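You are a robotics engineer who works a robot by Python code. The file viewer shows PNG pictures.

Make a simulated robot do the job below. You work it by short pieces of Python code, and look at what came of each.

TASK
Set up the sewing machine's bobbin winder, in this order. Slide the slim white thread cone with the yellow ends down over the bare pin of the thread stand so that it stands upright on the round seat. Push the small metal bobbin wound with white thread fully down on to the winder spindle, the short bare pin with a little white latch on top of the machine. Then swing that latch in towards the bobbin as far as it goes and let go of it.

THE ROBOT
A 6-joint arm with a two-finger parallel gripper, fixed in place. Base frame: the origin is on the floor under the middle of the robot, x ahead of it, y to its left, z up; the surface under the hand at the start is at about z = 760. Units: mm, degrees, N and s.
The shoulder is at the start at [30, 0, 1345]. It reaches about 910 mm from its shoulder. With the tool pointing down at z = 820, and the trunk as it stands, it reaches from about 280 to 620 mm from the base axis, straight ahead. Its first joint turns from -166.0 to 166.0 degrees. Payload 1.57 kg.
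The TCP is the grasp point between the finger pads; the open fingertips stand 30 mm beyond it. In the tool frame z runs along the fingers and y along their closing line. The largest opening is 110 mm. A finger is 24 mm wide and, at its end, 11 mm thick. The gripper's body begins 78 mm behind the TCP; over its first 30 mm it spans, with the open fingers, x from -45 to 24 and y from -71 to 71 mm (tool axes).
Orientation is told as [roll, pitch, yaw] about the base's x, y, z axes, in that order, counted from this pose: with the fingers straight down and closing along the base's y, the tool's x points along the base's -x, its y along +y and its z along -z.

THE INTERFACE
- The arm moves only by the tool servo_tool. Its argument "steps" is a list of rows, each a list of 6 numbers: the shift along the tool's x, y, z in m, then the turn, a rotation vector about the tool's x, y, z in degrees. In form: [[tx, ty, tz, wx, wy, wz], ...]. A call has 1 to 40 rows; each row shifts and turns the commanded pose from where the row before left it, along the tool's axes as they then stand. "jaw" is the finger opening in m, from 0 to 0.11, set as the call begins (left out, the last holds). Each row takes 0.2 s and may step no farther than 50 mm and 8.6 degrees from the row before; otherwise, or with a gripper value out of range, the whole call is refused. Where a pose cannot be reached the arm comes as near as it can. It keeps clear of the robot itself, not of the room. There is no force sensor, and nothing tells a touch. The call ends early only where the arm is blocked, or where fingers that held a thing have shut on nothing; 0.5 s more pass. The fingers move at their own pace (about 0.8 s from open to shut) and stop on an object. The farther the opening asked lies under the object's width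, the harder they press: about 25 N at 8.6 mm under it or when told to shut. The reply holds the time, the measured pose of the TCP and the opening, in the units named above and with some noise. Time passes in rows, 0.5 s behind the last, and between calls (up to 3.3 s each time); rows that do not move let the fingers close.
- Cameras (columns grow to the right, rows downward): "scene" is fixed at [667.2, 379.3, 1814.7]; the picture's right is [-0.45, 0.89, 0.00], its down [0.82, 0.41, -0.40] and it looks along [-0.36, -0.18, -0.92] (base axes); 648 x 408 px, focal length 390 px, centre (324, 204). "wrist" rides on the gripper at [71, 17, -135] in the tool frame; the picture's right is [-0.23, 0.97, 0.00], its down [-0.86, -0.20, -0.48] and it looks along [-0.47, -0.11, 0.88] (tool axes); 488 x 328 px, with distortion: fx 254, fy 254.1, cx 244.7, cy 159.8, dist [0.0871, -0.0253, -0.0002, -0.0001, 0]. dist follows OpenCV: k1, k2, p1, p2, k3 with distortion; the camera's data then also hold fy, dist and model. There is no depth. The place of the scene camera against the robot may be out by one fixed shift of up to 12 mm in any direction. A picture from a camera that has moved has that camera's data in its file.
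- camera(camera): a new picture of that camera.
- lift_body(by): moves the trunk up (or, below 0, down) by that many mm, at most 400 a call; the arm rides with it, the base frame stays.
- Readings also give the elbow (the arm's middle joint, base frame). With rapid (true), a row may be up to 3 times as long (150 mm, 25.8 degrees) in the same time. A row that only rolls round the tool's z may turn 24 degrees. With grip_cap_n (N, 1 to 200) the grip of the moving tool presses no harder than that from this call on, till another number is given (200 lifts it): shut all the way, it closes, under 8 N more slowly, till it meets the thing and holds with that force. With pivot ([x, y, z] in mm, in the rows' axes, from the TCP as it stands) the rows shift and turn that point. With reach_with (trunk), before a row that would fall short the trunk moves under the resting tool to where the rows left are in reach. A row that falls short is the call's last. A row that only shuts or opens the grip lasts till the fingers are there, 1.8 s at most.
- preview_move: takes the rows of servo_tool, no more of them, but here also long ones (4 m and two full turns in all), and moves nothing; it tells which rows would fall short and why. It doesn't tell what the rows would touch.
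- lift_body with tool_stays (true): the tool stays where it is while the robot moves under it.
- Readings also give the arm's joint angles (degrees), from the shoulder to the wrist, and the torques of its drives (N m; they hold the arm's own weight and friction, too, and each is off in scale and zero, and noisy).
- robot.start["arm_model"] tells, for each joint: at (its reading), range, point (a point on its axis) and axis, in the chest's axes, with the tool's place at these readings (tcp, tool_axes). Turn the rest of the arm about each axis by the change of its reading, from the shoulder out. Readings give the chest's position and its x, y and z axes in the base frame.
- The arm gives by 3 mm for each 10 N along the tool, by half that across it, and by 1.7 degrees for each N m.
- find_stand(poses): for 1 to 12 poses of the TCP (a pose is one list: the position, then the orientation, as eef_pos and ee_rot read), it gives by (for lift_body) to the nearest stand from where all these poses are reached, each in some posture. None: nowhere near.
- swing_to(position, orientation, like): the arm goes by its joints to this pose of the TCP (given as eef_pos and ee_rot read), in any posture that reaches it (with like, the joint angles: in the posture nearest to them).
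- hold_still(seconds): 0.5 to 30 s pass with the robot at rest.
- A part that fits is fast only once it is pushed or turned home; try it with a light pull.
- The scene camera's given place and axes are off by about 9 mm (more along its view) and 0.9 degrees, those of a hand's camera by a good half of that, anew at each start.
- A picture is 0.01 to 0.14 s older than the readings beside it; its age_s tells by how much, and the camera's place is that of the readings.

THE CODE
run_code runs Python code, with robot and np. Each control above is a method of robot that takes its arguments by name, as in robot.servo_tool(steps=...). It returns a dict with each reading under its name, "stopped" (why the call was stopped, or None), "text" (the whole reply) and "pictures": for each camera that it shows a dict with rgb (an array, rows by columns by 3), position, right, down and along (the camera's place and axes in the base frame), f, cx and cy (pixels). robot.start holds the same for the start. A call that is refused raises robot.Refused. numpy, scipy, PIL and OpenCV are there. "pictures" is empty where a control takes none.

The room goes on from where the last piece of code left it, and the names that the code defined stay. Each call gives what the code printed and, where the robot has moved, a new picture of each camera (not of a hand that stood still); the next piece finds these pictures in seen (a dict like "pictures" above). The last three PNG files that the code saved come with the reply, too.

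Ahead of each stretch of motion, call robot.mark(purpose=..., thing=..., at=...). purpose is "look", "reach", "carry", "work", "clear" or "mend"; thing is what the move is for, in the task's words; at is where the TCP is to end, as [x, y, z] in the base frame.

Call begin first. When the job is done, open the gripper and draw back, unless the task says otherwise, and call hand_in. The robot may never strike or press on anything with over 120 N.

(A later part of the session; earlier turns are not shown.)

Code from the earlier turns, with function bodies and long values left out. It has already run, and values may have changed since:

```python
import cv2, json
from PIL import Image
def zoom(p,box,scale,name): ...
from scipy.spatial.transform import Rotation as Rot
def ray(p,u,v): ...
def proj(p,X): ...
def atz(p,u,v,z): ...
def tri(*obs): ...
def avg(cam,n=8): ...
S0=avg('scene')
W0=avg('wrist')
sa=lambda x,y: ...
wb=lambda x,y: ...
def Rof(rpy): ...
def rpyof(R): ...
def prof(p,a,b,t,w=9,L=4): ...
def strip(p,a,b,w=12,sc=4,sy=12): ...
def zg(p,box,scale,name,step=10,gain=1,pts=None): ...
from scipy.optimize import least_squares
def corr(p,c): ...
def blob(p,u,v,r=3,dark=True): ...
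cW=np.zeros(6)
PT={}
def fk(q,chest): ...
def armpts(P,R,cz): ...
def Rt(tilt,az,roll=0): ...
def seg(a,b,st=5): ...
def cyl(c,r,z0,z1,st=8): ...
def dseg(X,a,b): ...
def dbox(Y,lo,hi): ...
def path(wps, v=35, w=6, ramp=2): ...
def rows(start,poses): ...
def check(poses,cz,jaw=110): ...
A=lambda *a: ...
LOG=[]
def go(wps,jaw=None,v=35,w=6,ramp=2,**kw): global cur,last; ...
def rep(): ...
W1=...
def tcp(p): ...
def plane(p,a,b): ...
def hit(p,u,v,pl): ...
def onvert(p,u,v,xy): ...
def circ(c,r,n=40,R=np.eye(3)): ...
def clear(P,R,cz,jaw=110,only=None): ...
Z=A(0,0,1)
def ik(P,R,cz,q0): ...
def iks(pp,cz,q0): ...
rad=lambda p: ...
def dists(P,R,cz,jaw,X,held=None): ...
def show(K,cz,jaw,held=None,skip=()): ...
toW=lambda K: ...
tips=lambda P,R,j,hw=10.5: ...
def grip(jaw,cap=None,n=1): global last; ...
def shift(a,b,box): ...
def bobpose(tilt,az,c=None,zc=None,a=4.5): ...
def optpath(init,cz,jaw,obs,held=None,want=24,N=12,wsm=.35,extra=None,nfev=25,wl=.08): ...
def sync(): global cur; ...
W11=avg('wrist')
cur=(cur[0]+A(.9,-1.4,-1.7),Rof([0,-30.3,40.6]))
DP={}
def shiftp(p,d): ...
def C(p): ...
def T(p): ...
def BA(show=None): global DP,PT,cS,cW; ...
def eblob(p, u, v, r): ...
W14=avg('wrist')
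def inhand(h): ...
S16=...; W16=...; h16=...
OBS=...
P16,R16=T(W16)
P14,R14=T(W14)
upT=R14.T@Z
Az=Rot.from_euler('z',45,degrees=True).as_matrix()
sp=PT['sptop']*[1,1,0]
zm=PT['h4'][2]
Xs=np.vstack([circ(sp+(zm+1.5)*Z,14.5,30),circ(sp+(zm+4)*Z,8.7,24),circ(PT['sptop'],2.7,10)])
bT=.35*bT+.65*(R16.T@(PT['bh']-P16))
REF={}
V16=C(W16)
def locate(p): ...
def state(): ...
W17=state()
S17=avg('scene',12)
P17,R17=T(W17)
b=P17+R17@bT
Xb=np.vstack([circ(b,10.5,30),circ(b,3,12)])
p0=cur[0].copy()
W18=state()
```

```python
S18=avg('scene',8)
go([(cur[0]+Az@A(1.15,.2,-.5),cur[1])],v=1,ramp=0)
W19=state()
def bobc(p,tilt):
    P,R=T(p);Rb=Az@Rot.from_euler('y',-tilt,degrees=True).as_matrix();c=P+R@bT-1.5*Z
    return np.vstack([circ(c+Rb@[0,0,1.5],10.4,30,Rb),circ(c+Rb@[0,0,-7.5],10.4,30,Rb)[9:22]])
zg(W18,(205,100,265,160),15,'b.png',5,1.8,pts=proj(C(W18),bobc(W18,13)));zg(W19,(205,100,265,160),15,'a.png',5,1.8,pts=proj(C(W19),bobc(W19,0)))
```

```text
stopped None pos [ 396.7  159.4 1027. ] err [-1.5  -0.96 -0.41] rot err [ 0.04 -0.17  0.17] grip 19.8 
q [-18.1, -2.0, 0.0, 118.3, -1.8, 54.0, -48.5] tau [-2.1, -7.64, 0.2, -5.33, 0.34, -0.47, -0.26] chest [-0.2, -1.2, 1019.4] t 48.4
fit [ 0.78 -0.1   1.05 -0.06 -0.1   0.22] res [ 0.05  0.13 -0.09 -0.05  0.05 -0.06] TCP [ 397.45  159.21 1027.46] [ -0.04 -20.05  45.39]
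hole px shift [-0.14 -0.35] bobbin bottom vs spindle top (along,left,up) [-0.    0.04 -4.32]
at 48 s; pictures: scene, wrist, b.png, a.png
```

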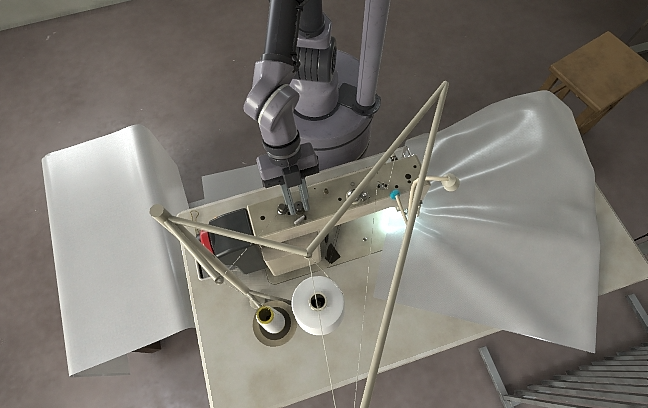

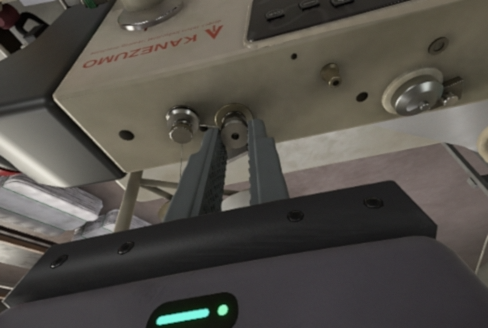

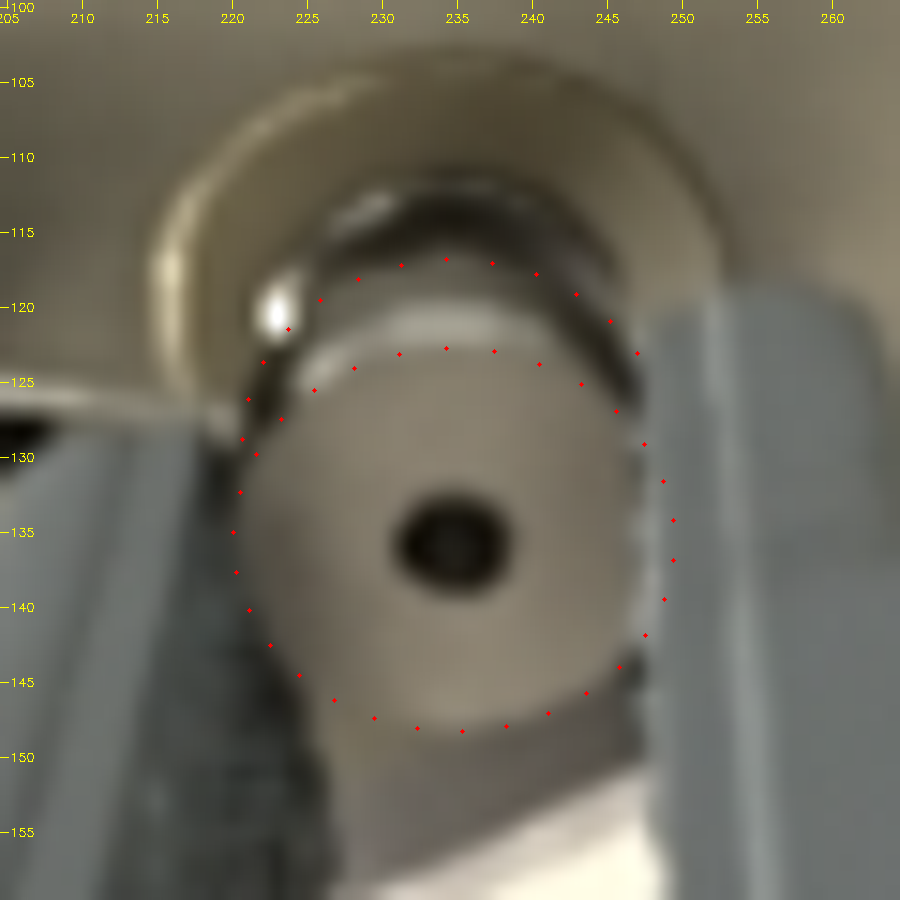

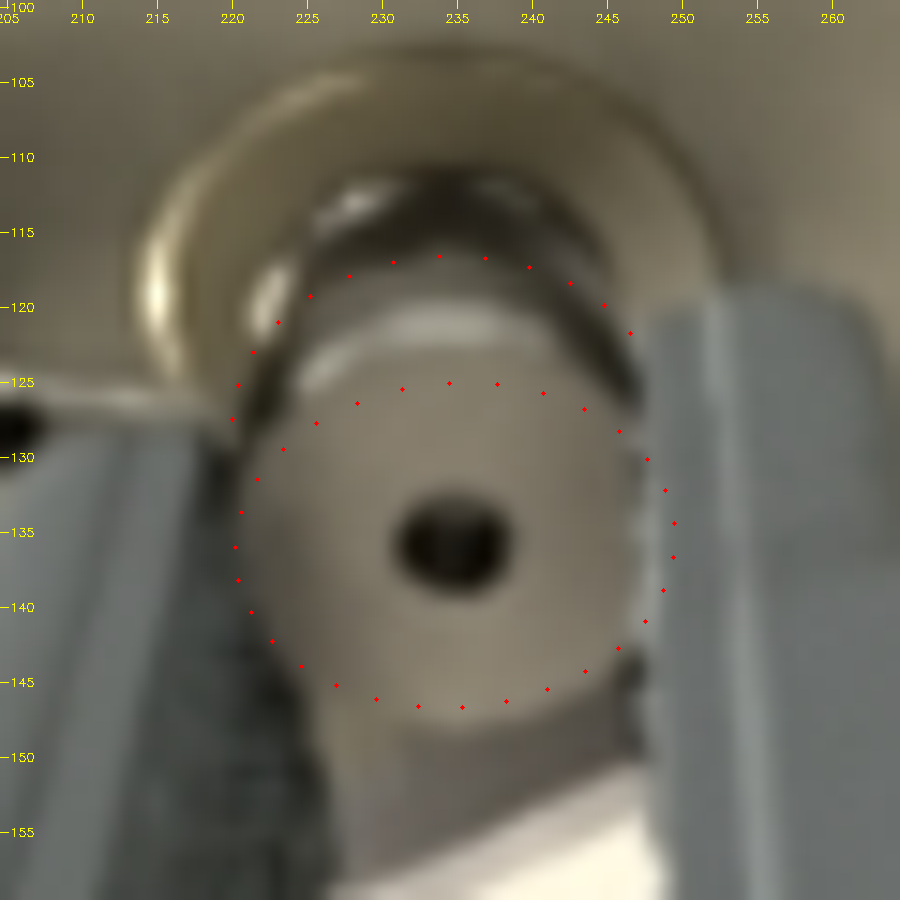

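```python
S19=avg('scene',12)
def side(ps,box,sc,name,gain=1,gam=1):
    ims=[]
    for p in ps:
        a=np.clip((np.asarray(p['rgb'],float)/255)**gam*gain,0,1)[box[1]:box[3],box[0]:box[2]]
        ims.append(np.clip(cv2.resize(a,None,fx=sc,fy=sc,interpolation=cv2.INTER_CUBIC),0,1))
    Image.fromarray((np.hstack(ims)*255).astype(np.uint8)).save(name)
side([W17,W18,W19],(222,112,248,150),18,'a.png',2.2,.7)
side([S0,S17,S18,S19],(289,196,309,218),18,'b.png',1.5,.8)
for p in(W17,W18,W19): print(p['rgb'].mean(2)[130:142,235].round())
for r in LOG[-4:]: print(r['joint torques'])
```

```text
[82. 83. 81. 64. 31. 15. 18. 19. 19. 42. 75. 84.]
[70. 69. 54. 27. 12. 13. 16. 16. 16. 38. 67. 72.]
[69. 68. 57. 38. 28. 16. 12. 12. 13. 36. 67. 71.]
[-1.3, -7.22, 0.33, -4.92, -0.03, -0.46, -0.15]
[-1.41, -7.19, 0.48, -4.92, 0.09, -0.52, -0.23]
[-1.73, -8.21, 0.32, -4.46, -0.06, -0.38, -0.16]
[-2.1, -7.64, 0.2, -5.33, 0.34, -0.47, -0.26]
at 48 s; pictures: a.png, b.png
```

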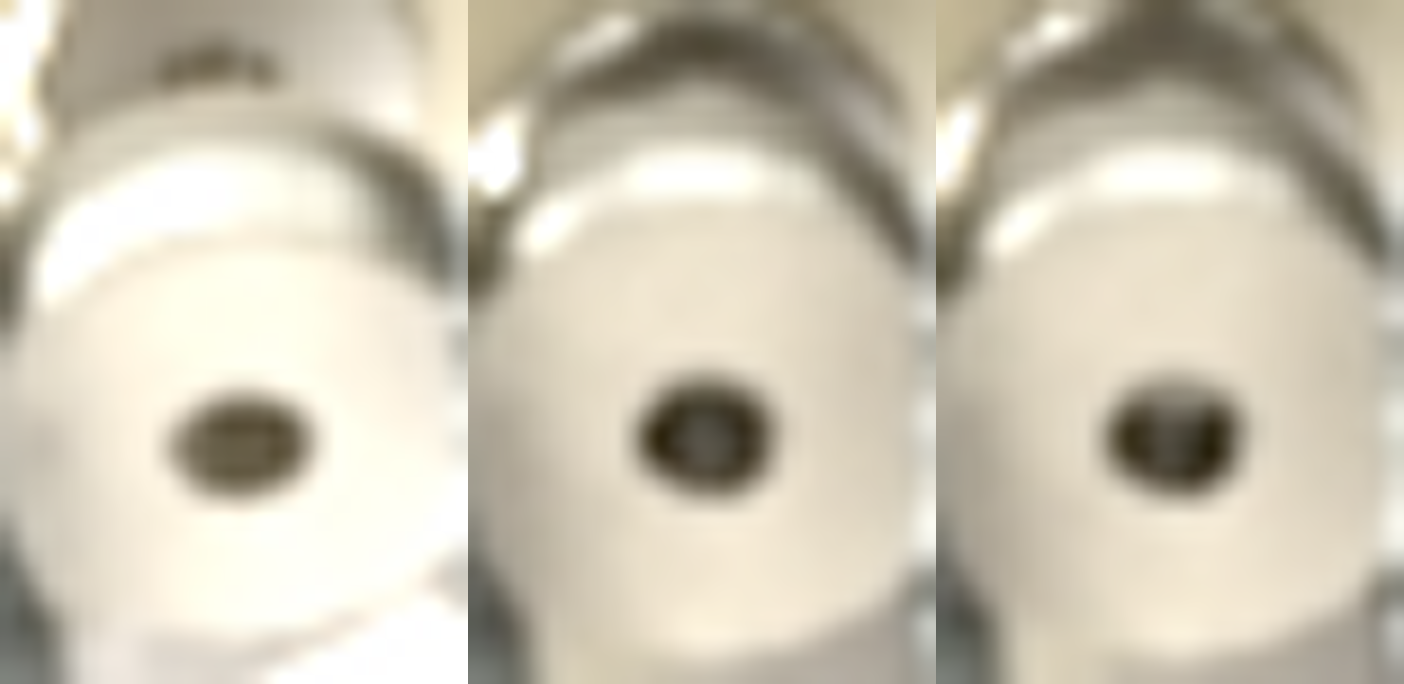

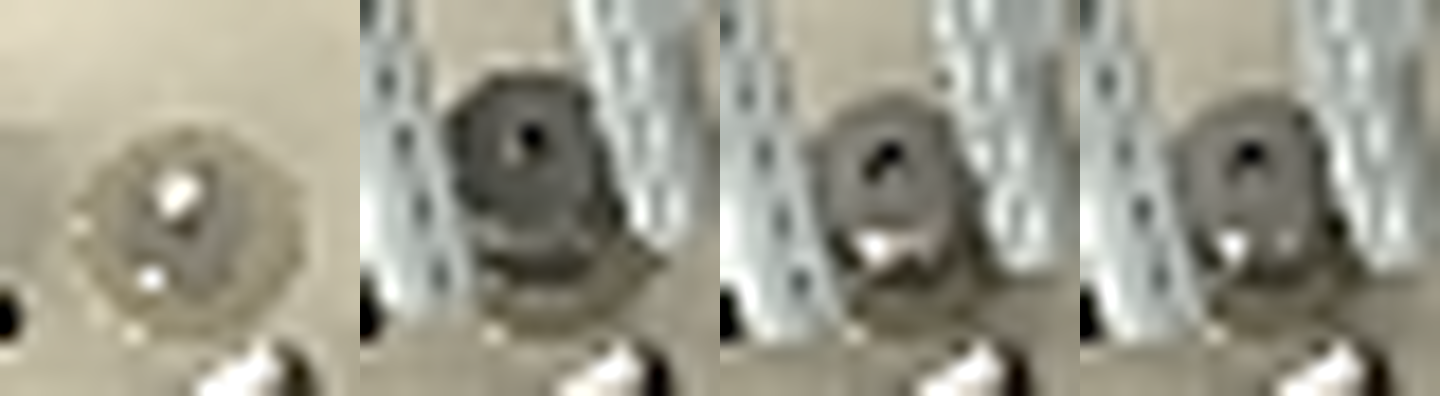

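```python
go([(cur[0]+Az@A(.4,0,-3),cur[1])],v=1.2,ramp=1)
W20=state();S20=avg('scene',8)
side([W17,W19,W20],(214,102,256,156),11,'a.png',2,.8)
side([S0,S17,S19,S20],(289,196,309,218),18,'b.png',1.5,.8)
```

```text
stopped None pos [ 398.   160.3 1024.7] err [-0.48 -0.34  0.29] rot err [ 0.18 -0.18  0.2 ] grip 18.7 
q [-18.1, -1.7, 0.0, 118.5, -1.4, 53.4, -48.6] tau [-1.66, -7.3, 0.15, -4.36, 0.15, -0.47, -0.2] chest [-0.2, -1.1, 1019.4] t 49.3
fit [-0.06  0.79  0.32 -0.12 -0.15  0.36] res [ 0.08  0.21 -0.09 -0.06  0.03 -0.12] TCP [ 398.08  160.49 1025.24] [ -0.08 -20.15  45.39]
hole px shift [-0.4  -0.97] bobbin bottom vs spindle top (along,left,up) [ 1.4   0.47 -6.54]
at 49 s; pictures: scene, wrist, a.png, b.png
```

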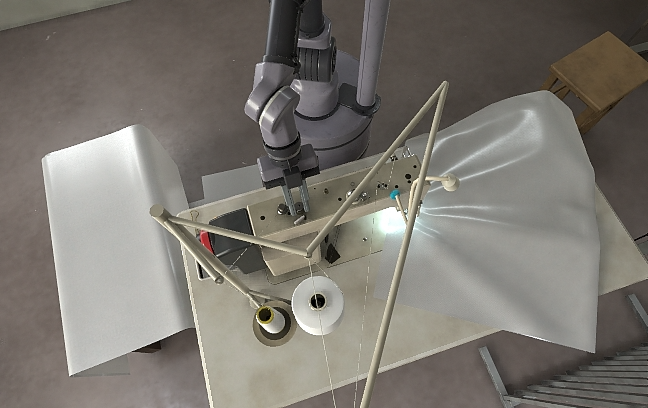

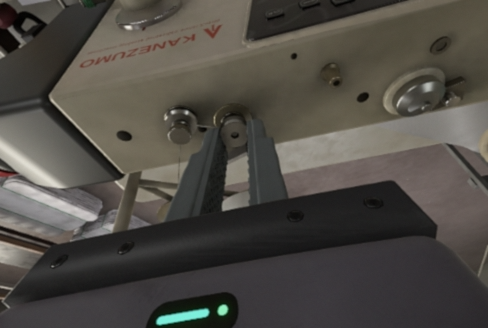

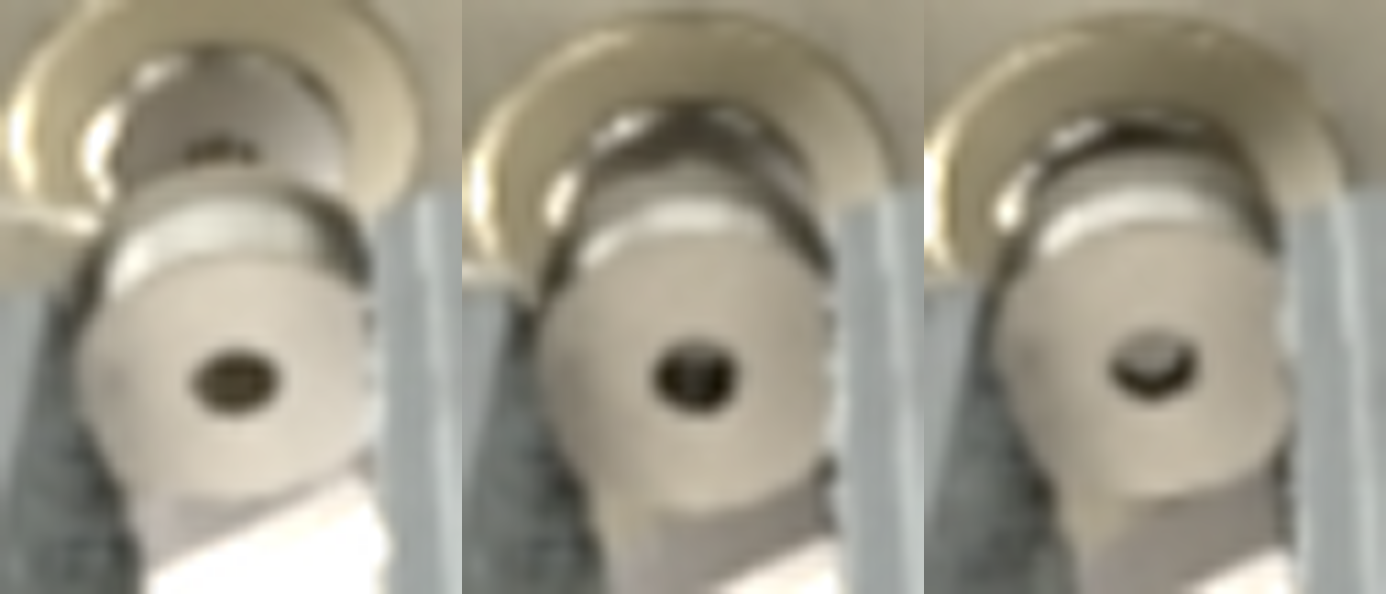

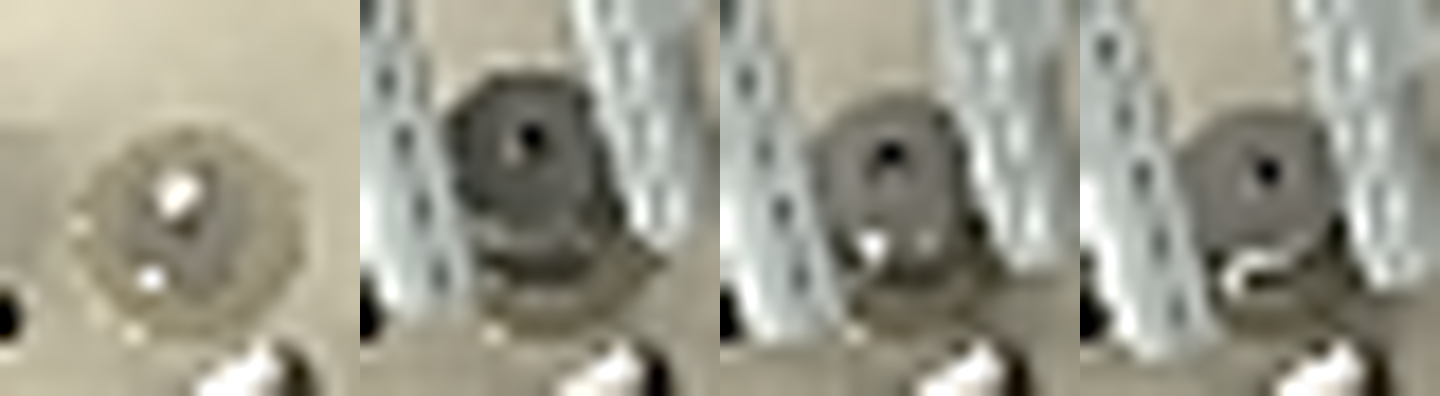

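```python
go([(cur[0]+Az@A(-.3,-.2,-5.5),cur[1])],v=1.5,ramp=1)
W21=state();S21=avg('scene',8);print(cur[0])
side([W17,W20,W21],(214,102,256,156),11,'a.png',2,.8)
side([S0,S17,S20,S21],(289,196,309,218),18,'b.png',1.5,.8)
zg(W21,(180,95,280,175),12,'c.png',5,1.8,pts=proj(C(W21),Xs))
```

```text
stopped None pos [ 398.8  161.  1020.1] err [0.39 0.71 1.19] rot err [ 0.18 -0.31  0.07] grip 18.7 
q [-18.1, -1.5, 0.0, 119.1, -0.9, 52.3, -48.5] tau [-1.34, -4.18, 0.37, -1.25, -0.36, 0.07, -0.26] chest [-0.5, -1.2, 1019.5] t 50.6
fit [ 0.66  0.53 -0.94 -0.06 -0.08  0.29] res [ 0.09  0.12 -0.14 -0.04  0.08 -0.08] TCP [ 397.95  160.43 1020.93] [ -0.14 -20.22  45.42]
hole px shift [-0.63  0.25] bobbin bottom vs spindle top (along,left,up) [  1.31   0.49 -10.84]
[ 398.41  160.29 1018.91]
at 51 s; pictures: scene, wrist, a.png, b.png, c.png
```

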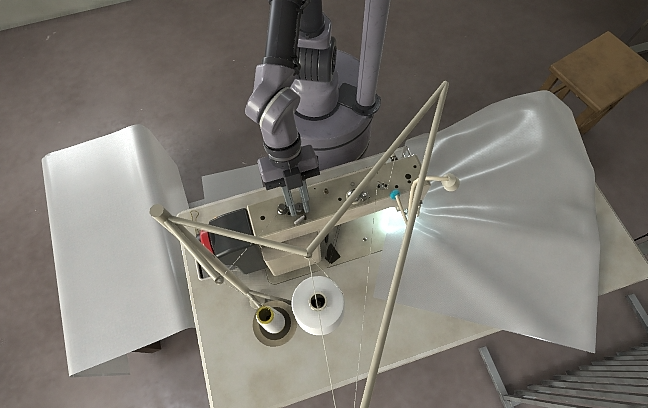

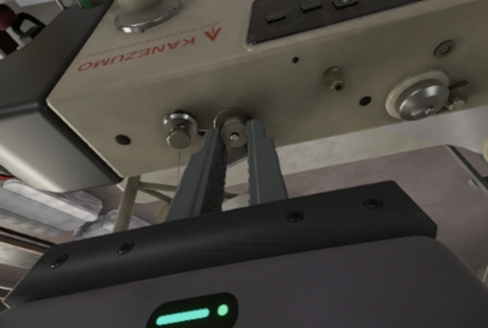

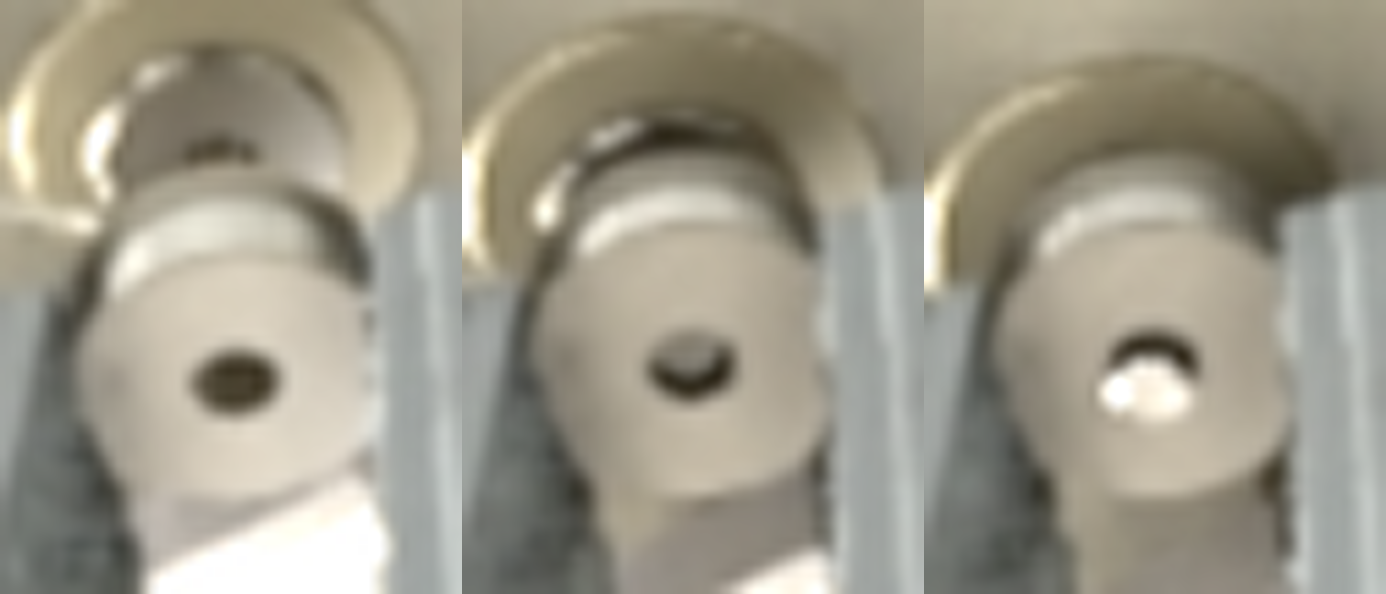

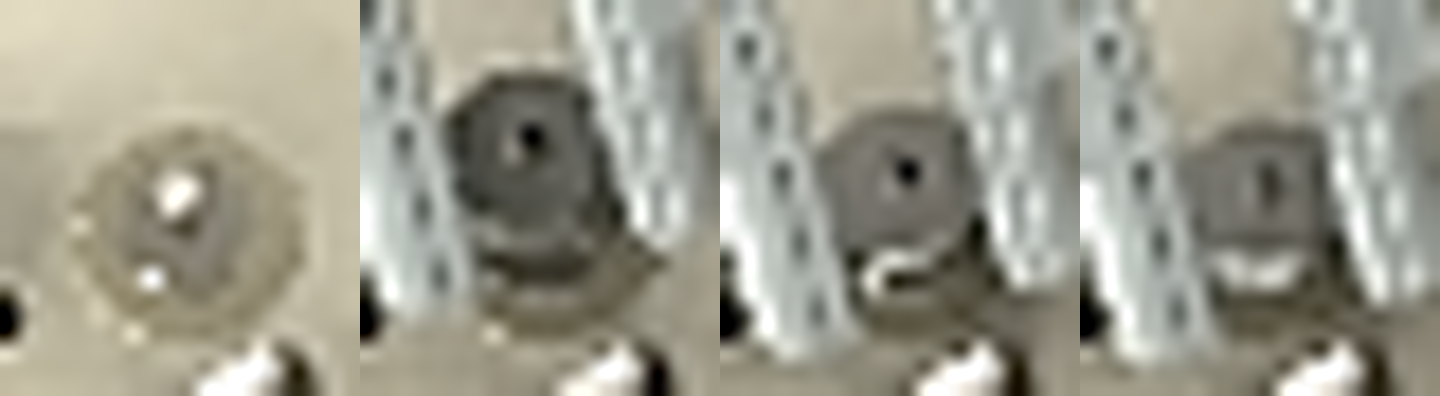

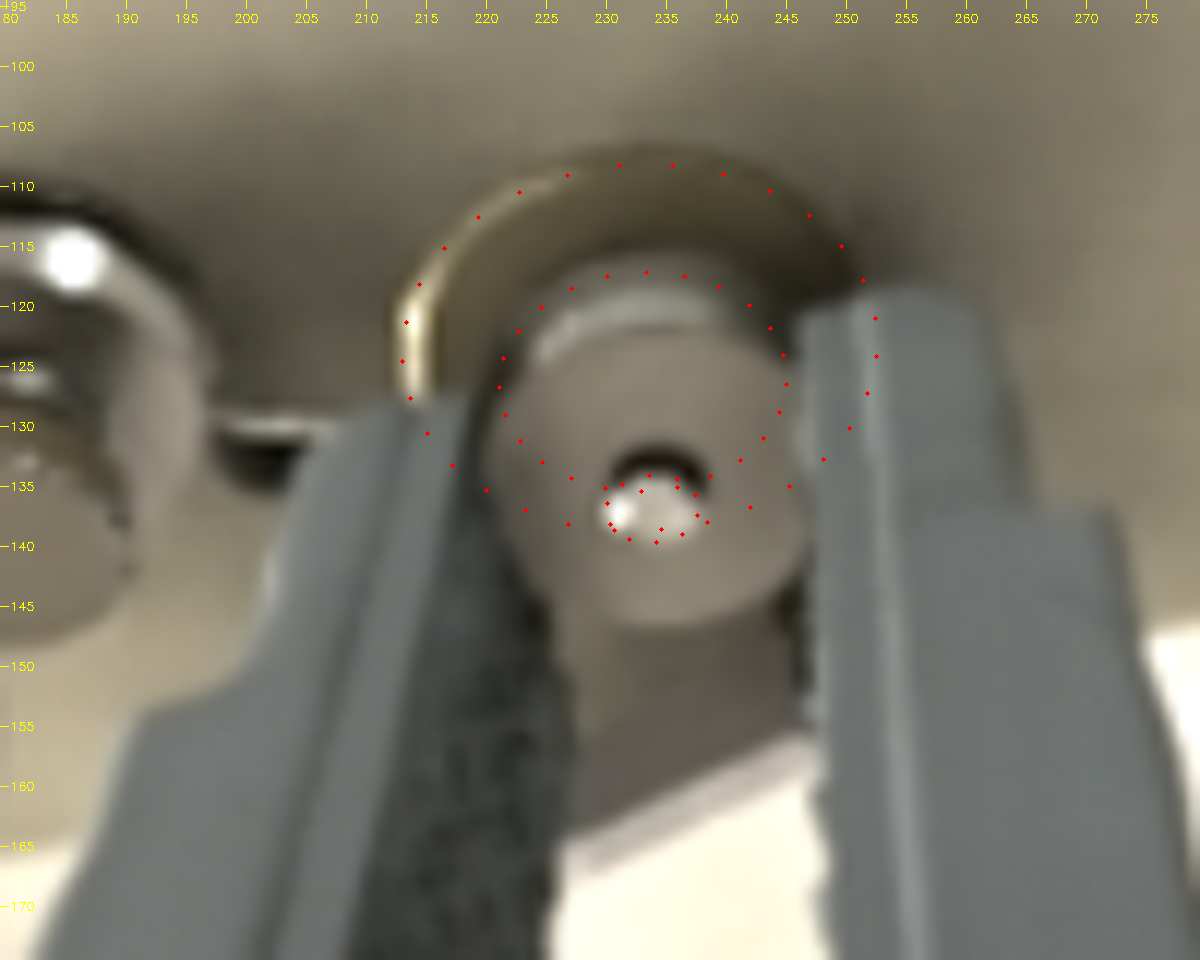

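```python
go([(cur[0]+Az@A(0,-.2,-2.5),cur[1])],v=1.3,ramp=0)
W22=state();S22=avg('scene',8);print(cur[0])
side([W17,W21,W22],(214,102,256,156),11,'a.png',2,.8)
side([S0,S17,S21,S22],(289,196,309,218),18,'b.png',1.5,.8)
zg(W22,(180,95,280,175),12,'c.png',5,1.8,pts=proj(C(W22),Xs))
```

```text
stopped None pos [ 398.5  161.5 1019.9] err [-0.05  1.35  3.49] rot err [ 0.25 -0.25  0.1 ] grip 18.7 
q [-18.2, -1.3, 0.0, 119.1, -0.9, 52.2, -48.5] tau [-1.85, -4.54, 0.38, -2.07, -0.36, -0.46, -0.18] chest [-0.7, -1.3, 1019.4] t 51.2
fit [-0.2   0.71  0.35 -0.09 -0.12  0.31] res [ 0.07  0.17 -0.1  -0.06  0.04 -0.09] TCP [ 398.15  160.54 1020.25] [ -0.11 -20.23  45.45]
hole px shift [-0.61  0.51] bobbin bottom vs spindle top (along,left,up) [  1.53   0.45 -11.53]
[ 398.55  160.15 1016.41]
at 51 s; pictures: scene, wrist, a.png, b.png, c.png
```

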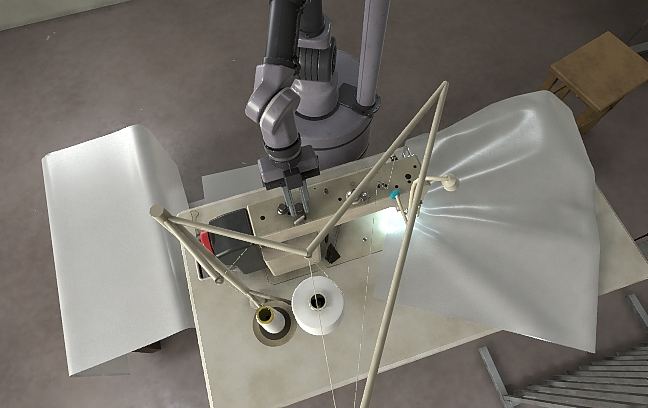

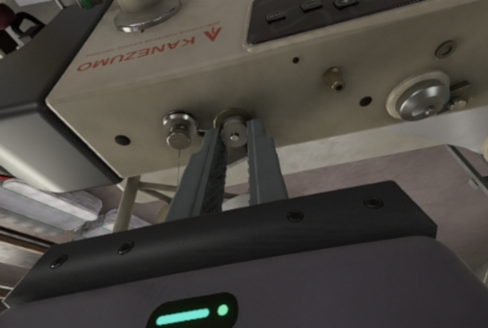

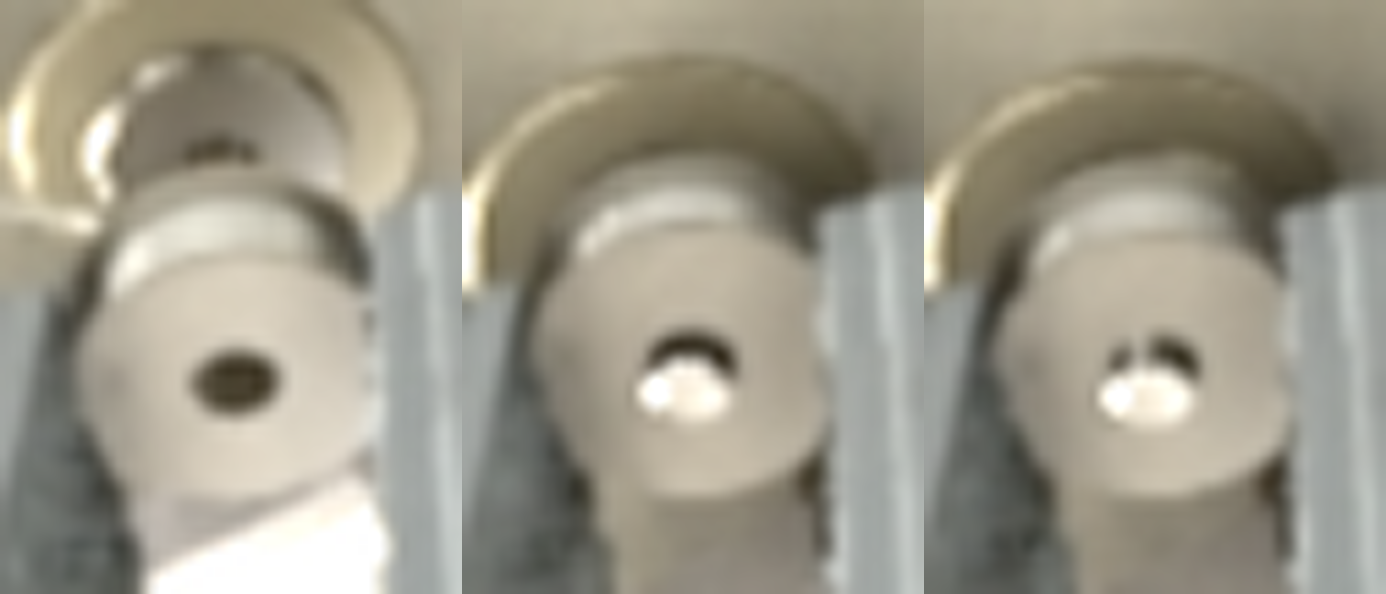

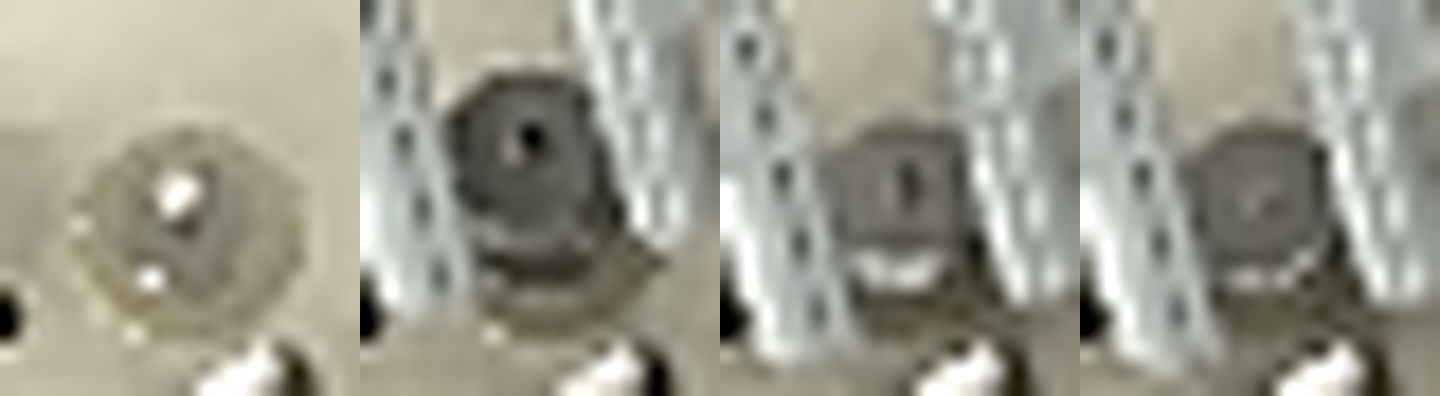

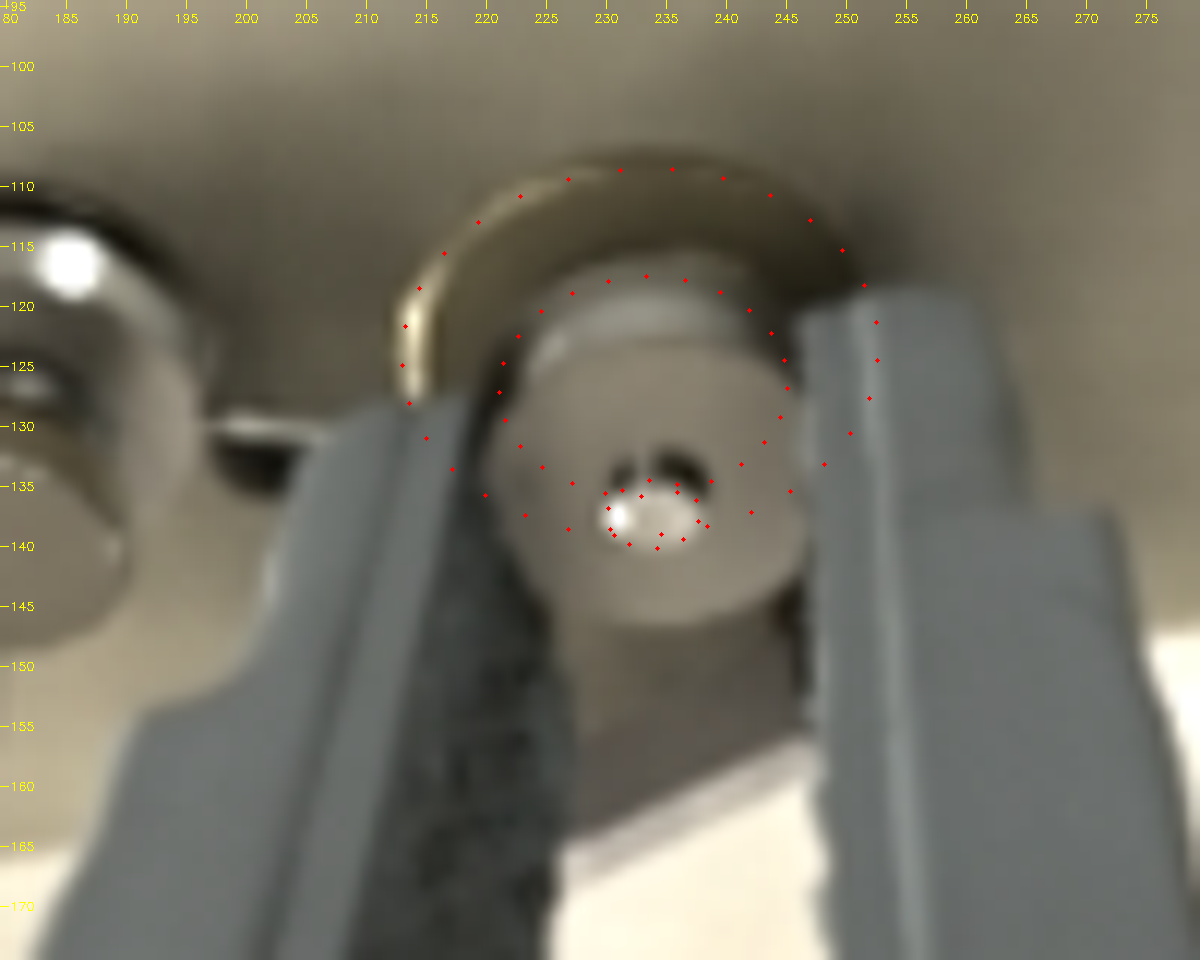

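```python
go([(cur[0]+Az@A(-.2,0,-3),cur[1])],v=1.5,ramp=0)
W23=state();S23=avg('scene',8);print(cur[0])
side([W17,W22,W23],(214,102,256,156),11,'a.png',2,.8)
side([S0,S17,S22,S23],(289,196,309,218),18,'b.png',1.5,.8)
Xf=np.vstack([circ(sp+996.3*Z,10.4,30),circ(sp+987.3*Z,10.4,30)[15:25]])
zg(W23,(180,95,280,175),12,'c.png',5,1.8,pts=proj(C(W23),Xf))
```

```text
stopped None pos [ 398.9  161.3 1017.7] err [0.49 1.29 4.29] rot err [ 0.46 -0.32  0.23] grip 18.7 
q [-18.1, -1.4, 0.0, 119.4, -0.5, 51.7, -48.6] tau [-1.04, -1.03, 0.56, 1.72, -0.73, 0.54, -0.25] chest [-0.8, -1.3, 1019.5] t 51.9
fit [ 1.66  0.51 -0.68 -0.08 -0.1   0.24] res [ 0.06  0.12 -0.09 -0.01  0.04 -0.1 ] TCP [ 398.4   160.72 1019.29] [ -0.11 -20.42  45.48]
hole px shift [-0.13  1.39] bobbin bottom vs spindle top (along,left,up) [  1.95   0.4  -12.47]
[ 398.41  160.01 1013.41]
at 52 s; pictures: scene, wrist, a.png, b.png, c.png
```

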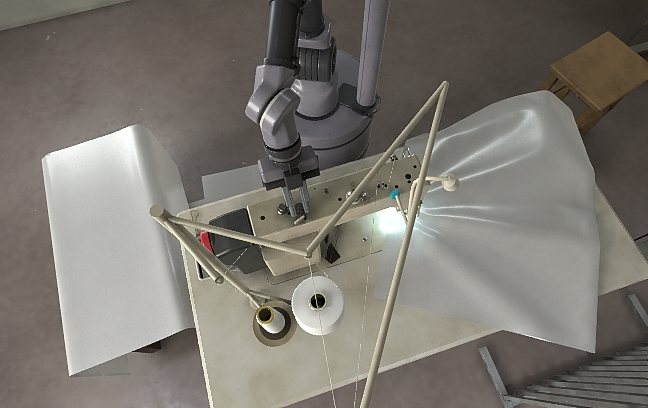

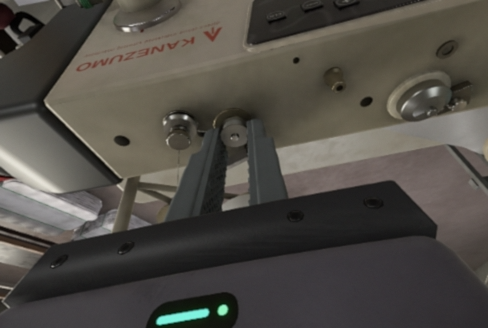

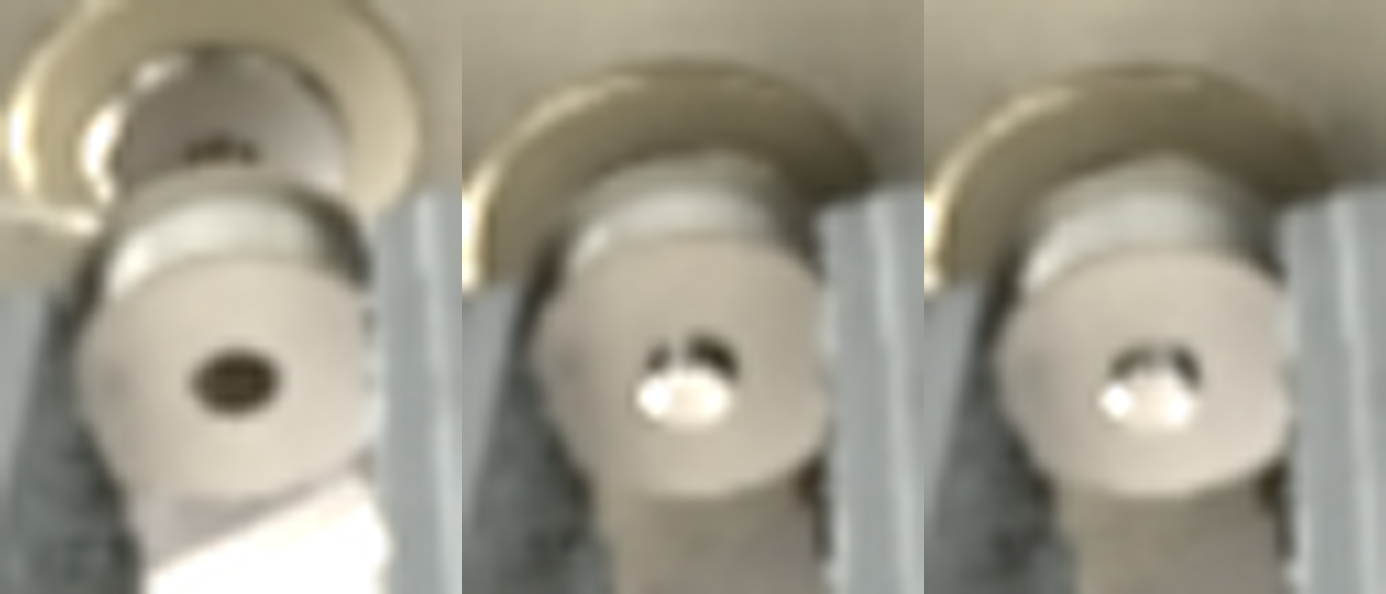

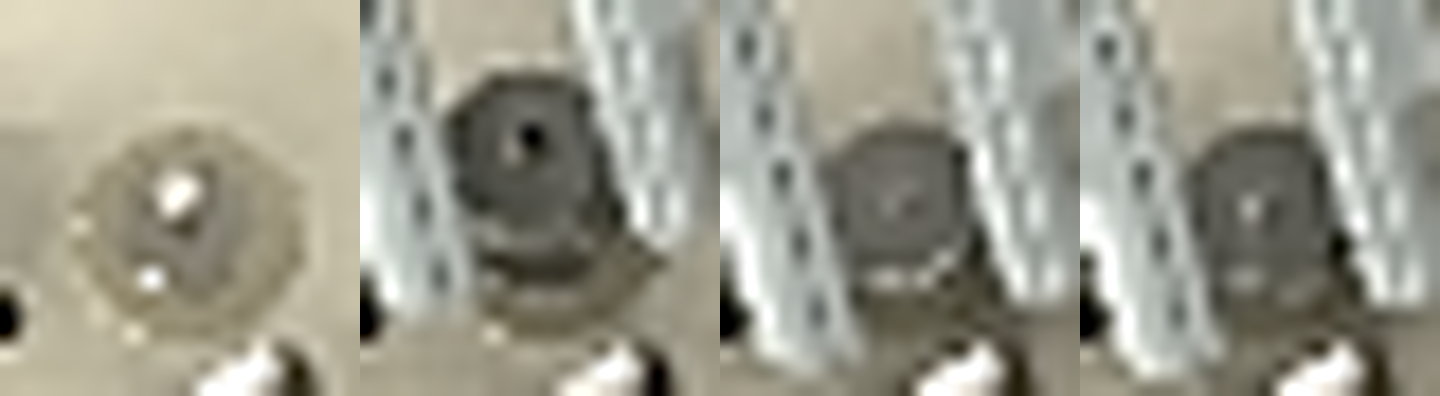

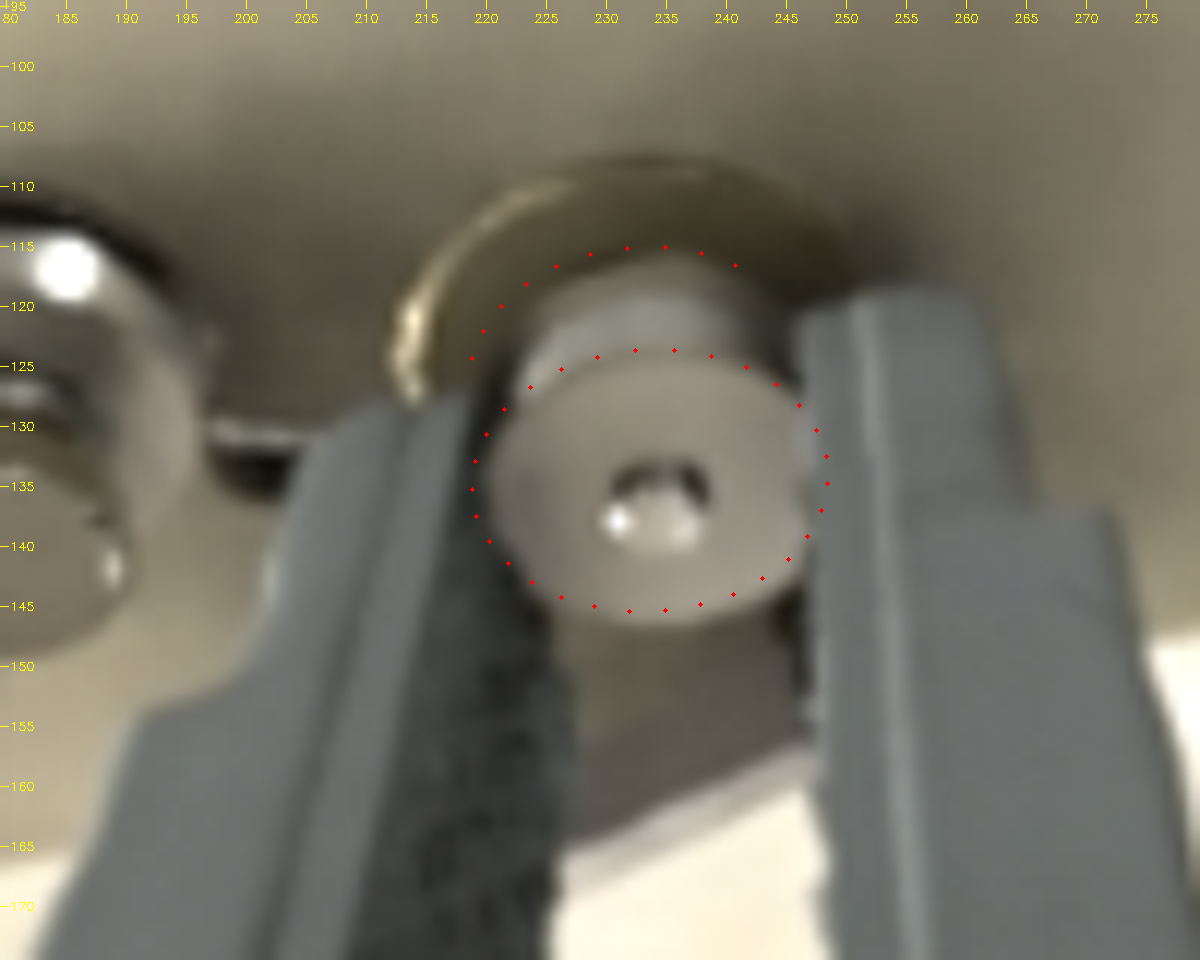

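```python
pseat=cur[0]+Az@A(-.5,-.15,0);pseat[2]=1020.0
go([(pseat+1.5*Z,cur[1])],v=3,ramp=1)
W24=state();print(cur[0])
side([W17,W23,W24],(214,102,256,156),11,'a.png',2,.8)
zg(W24,(180,95,280,175),12,'c.png',5,1.8,pts=proj(C(W24),Xf))
```

```text
stopped None pos [ 397.8  161.4 1020.1] err [-0.36  1.85 -1.4 ] rot err [ 0.38 -0.11  0.17] grip 18.7 
q [-18.1, -1.5, 0.0, 119.0, -1.0, 52.6, -48.6] tau [-1.71, -7.9, 0.42, -4.54, -0.06, -0.47, -0.21] chest [-0.2, -1.1, 1019.4] t 53.2
fit [ 0.29 -1.05  1.22 -0.06 -0.11  0.31] res [ 0.08  0.15 -0.17 -0.07  0.11 -0.06] TCP [ 398.08  159.61 1021.28] [ -0.04 -20.07  45.4 ]
hole px shift [0.14 0.5 ] bobbin bottom vs spindle top (along,left,up) [  0.74  -0.13 -10.5 ]
[ 398.16  159.55 1021.5 ]
at 53 s; pictures: scene, wrist, a.png, c.png
```

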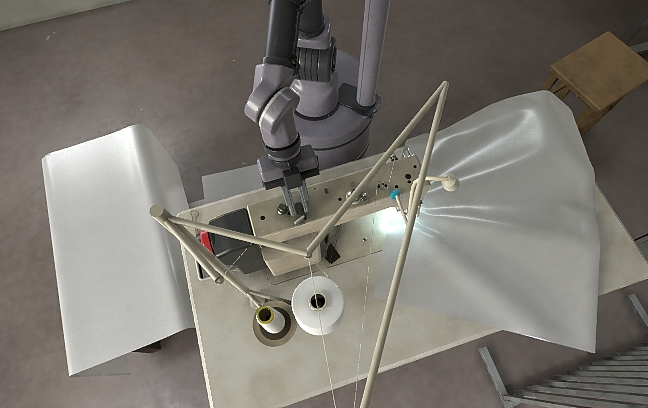

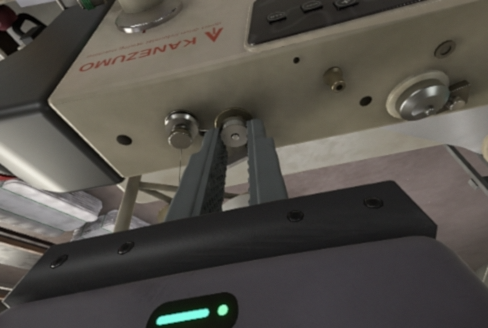

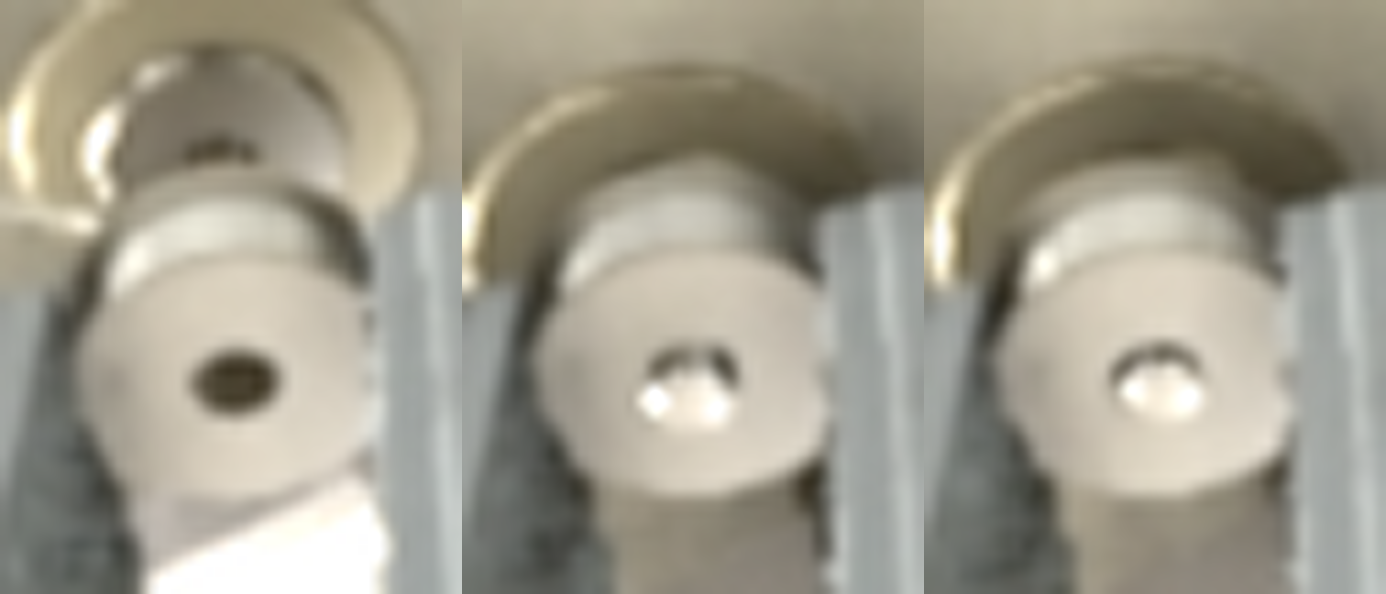

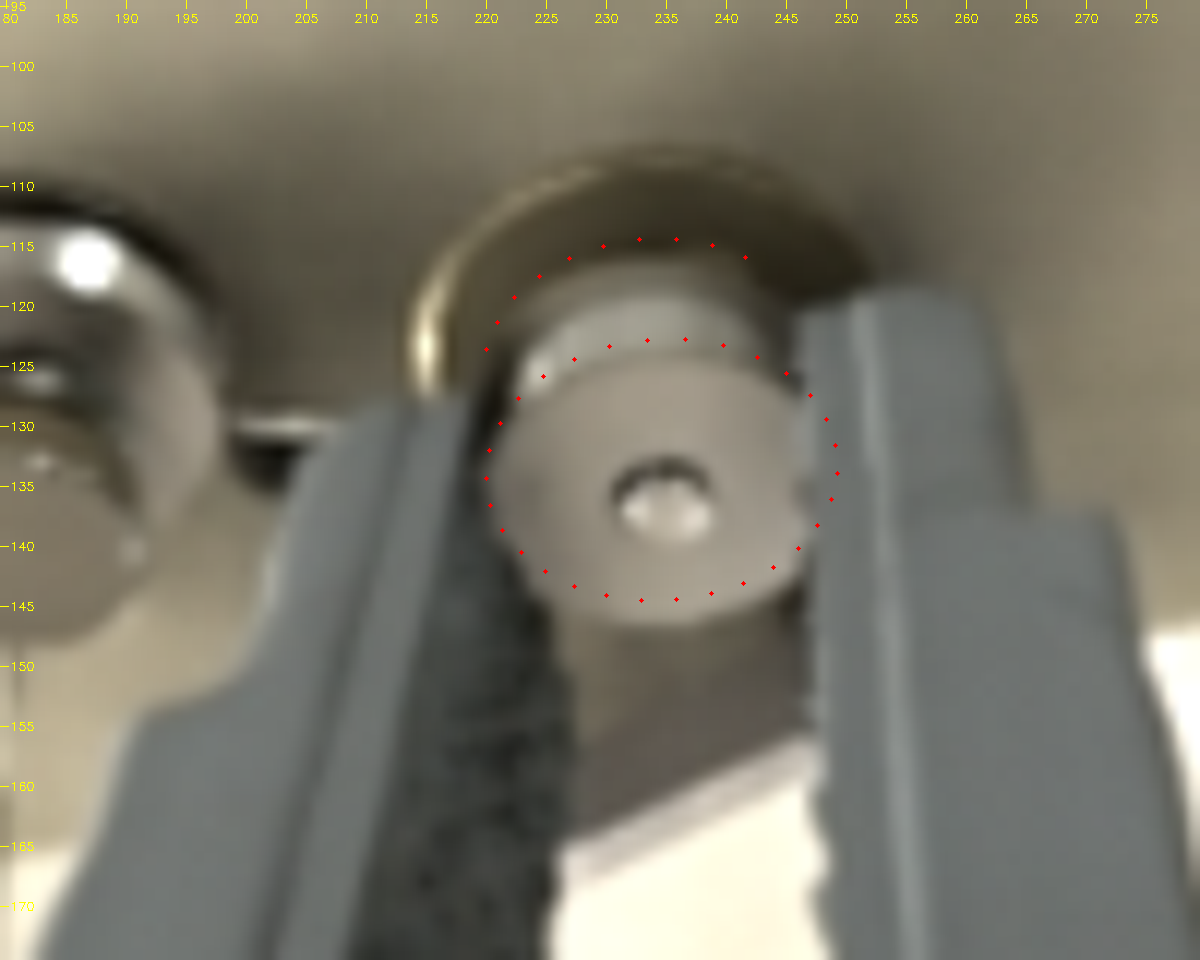

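```python
go([(cur[0]+Az@A(.5,.2,12.5),cur[1])],v=5,ramp=1)
W25=state();print(cur[0])
side([W17,W24,W25],(214,102,256,156),11,'a.png',2,.8)
```

```text
stopped None pos [ 397.4  159.7 1034.6] err [-0.97 -0.34  0.6 ] rot err [ 0.38 -0.11  0.17] grip 18.7 
q [-18.1, -2.3, 0.0, 117.5, -2.3, 55.3, -48.7] tau [-1.14, -7.29, 0.31, -4.77, 0.08, -0.42, -0.22] chest [-0.2, -1.1, 1019.4] t 54.2
fit [-0.01  0.01  0.41 -0.07 -0.09  0.31] res [ 0.07  0.14 -0.14 -0.01  0.09 -0.12] TCP [ 397.6   160.57 1033.84] [ -0.06 -20.21  45.38]
hole px shift [-0.32 -0.5 ] bobbin bottom vs spindle top (along,left,up) [1.15 0.88 2.07]
[ 398.37  160.04 1034.  ]
at 54 s; pictures: scene, wrist, a.png
```

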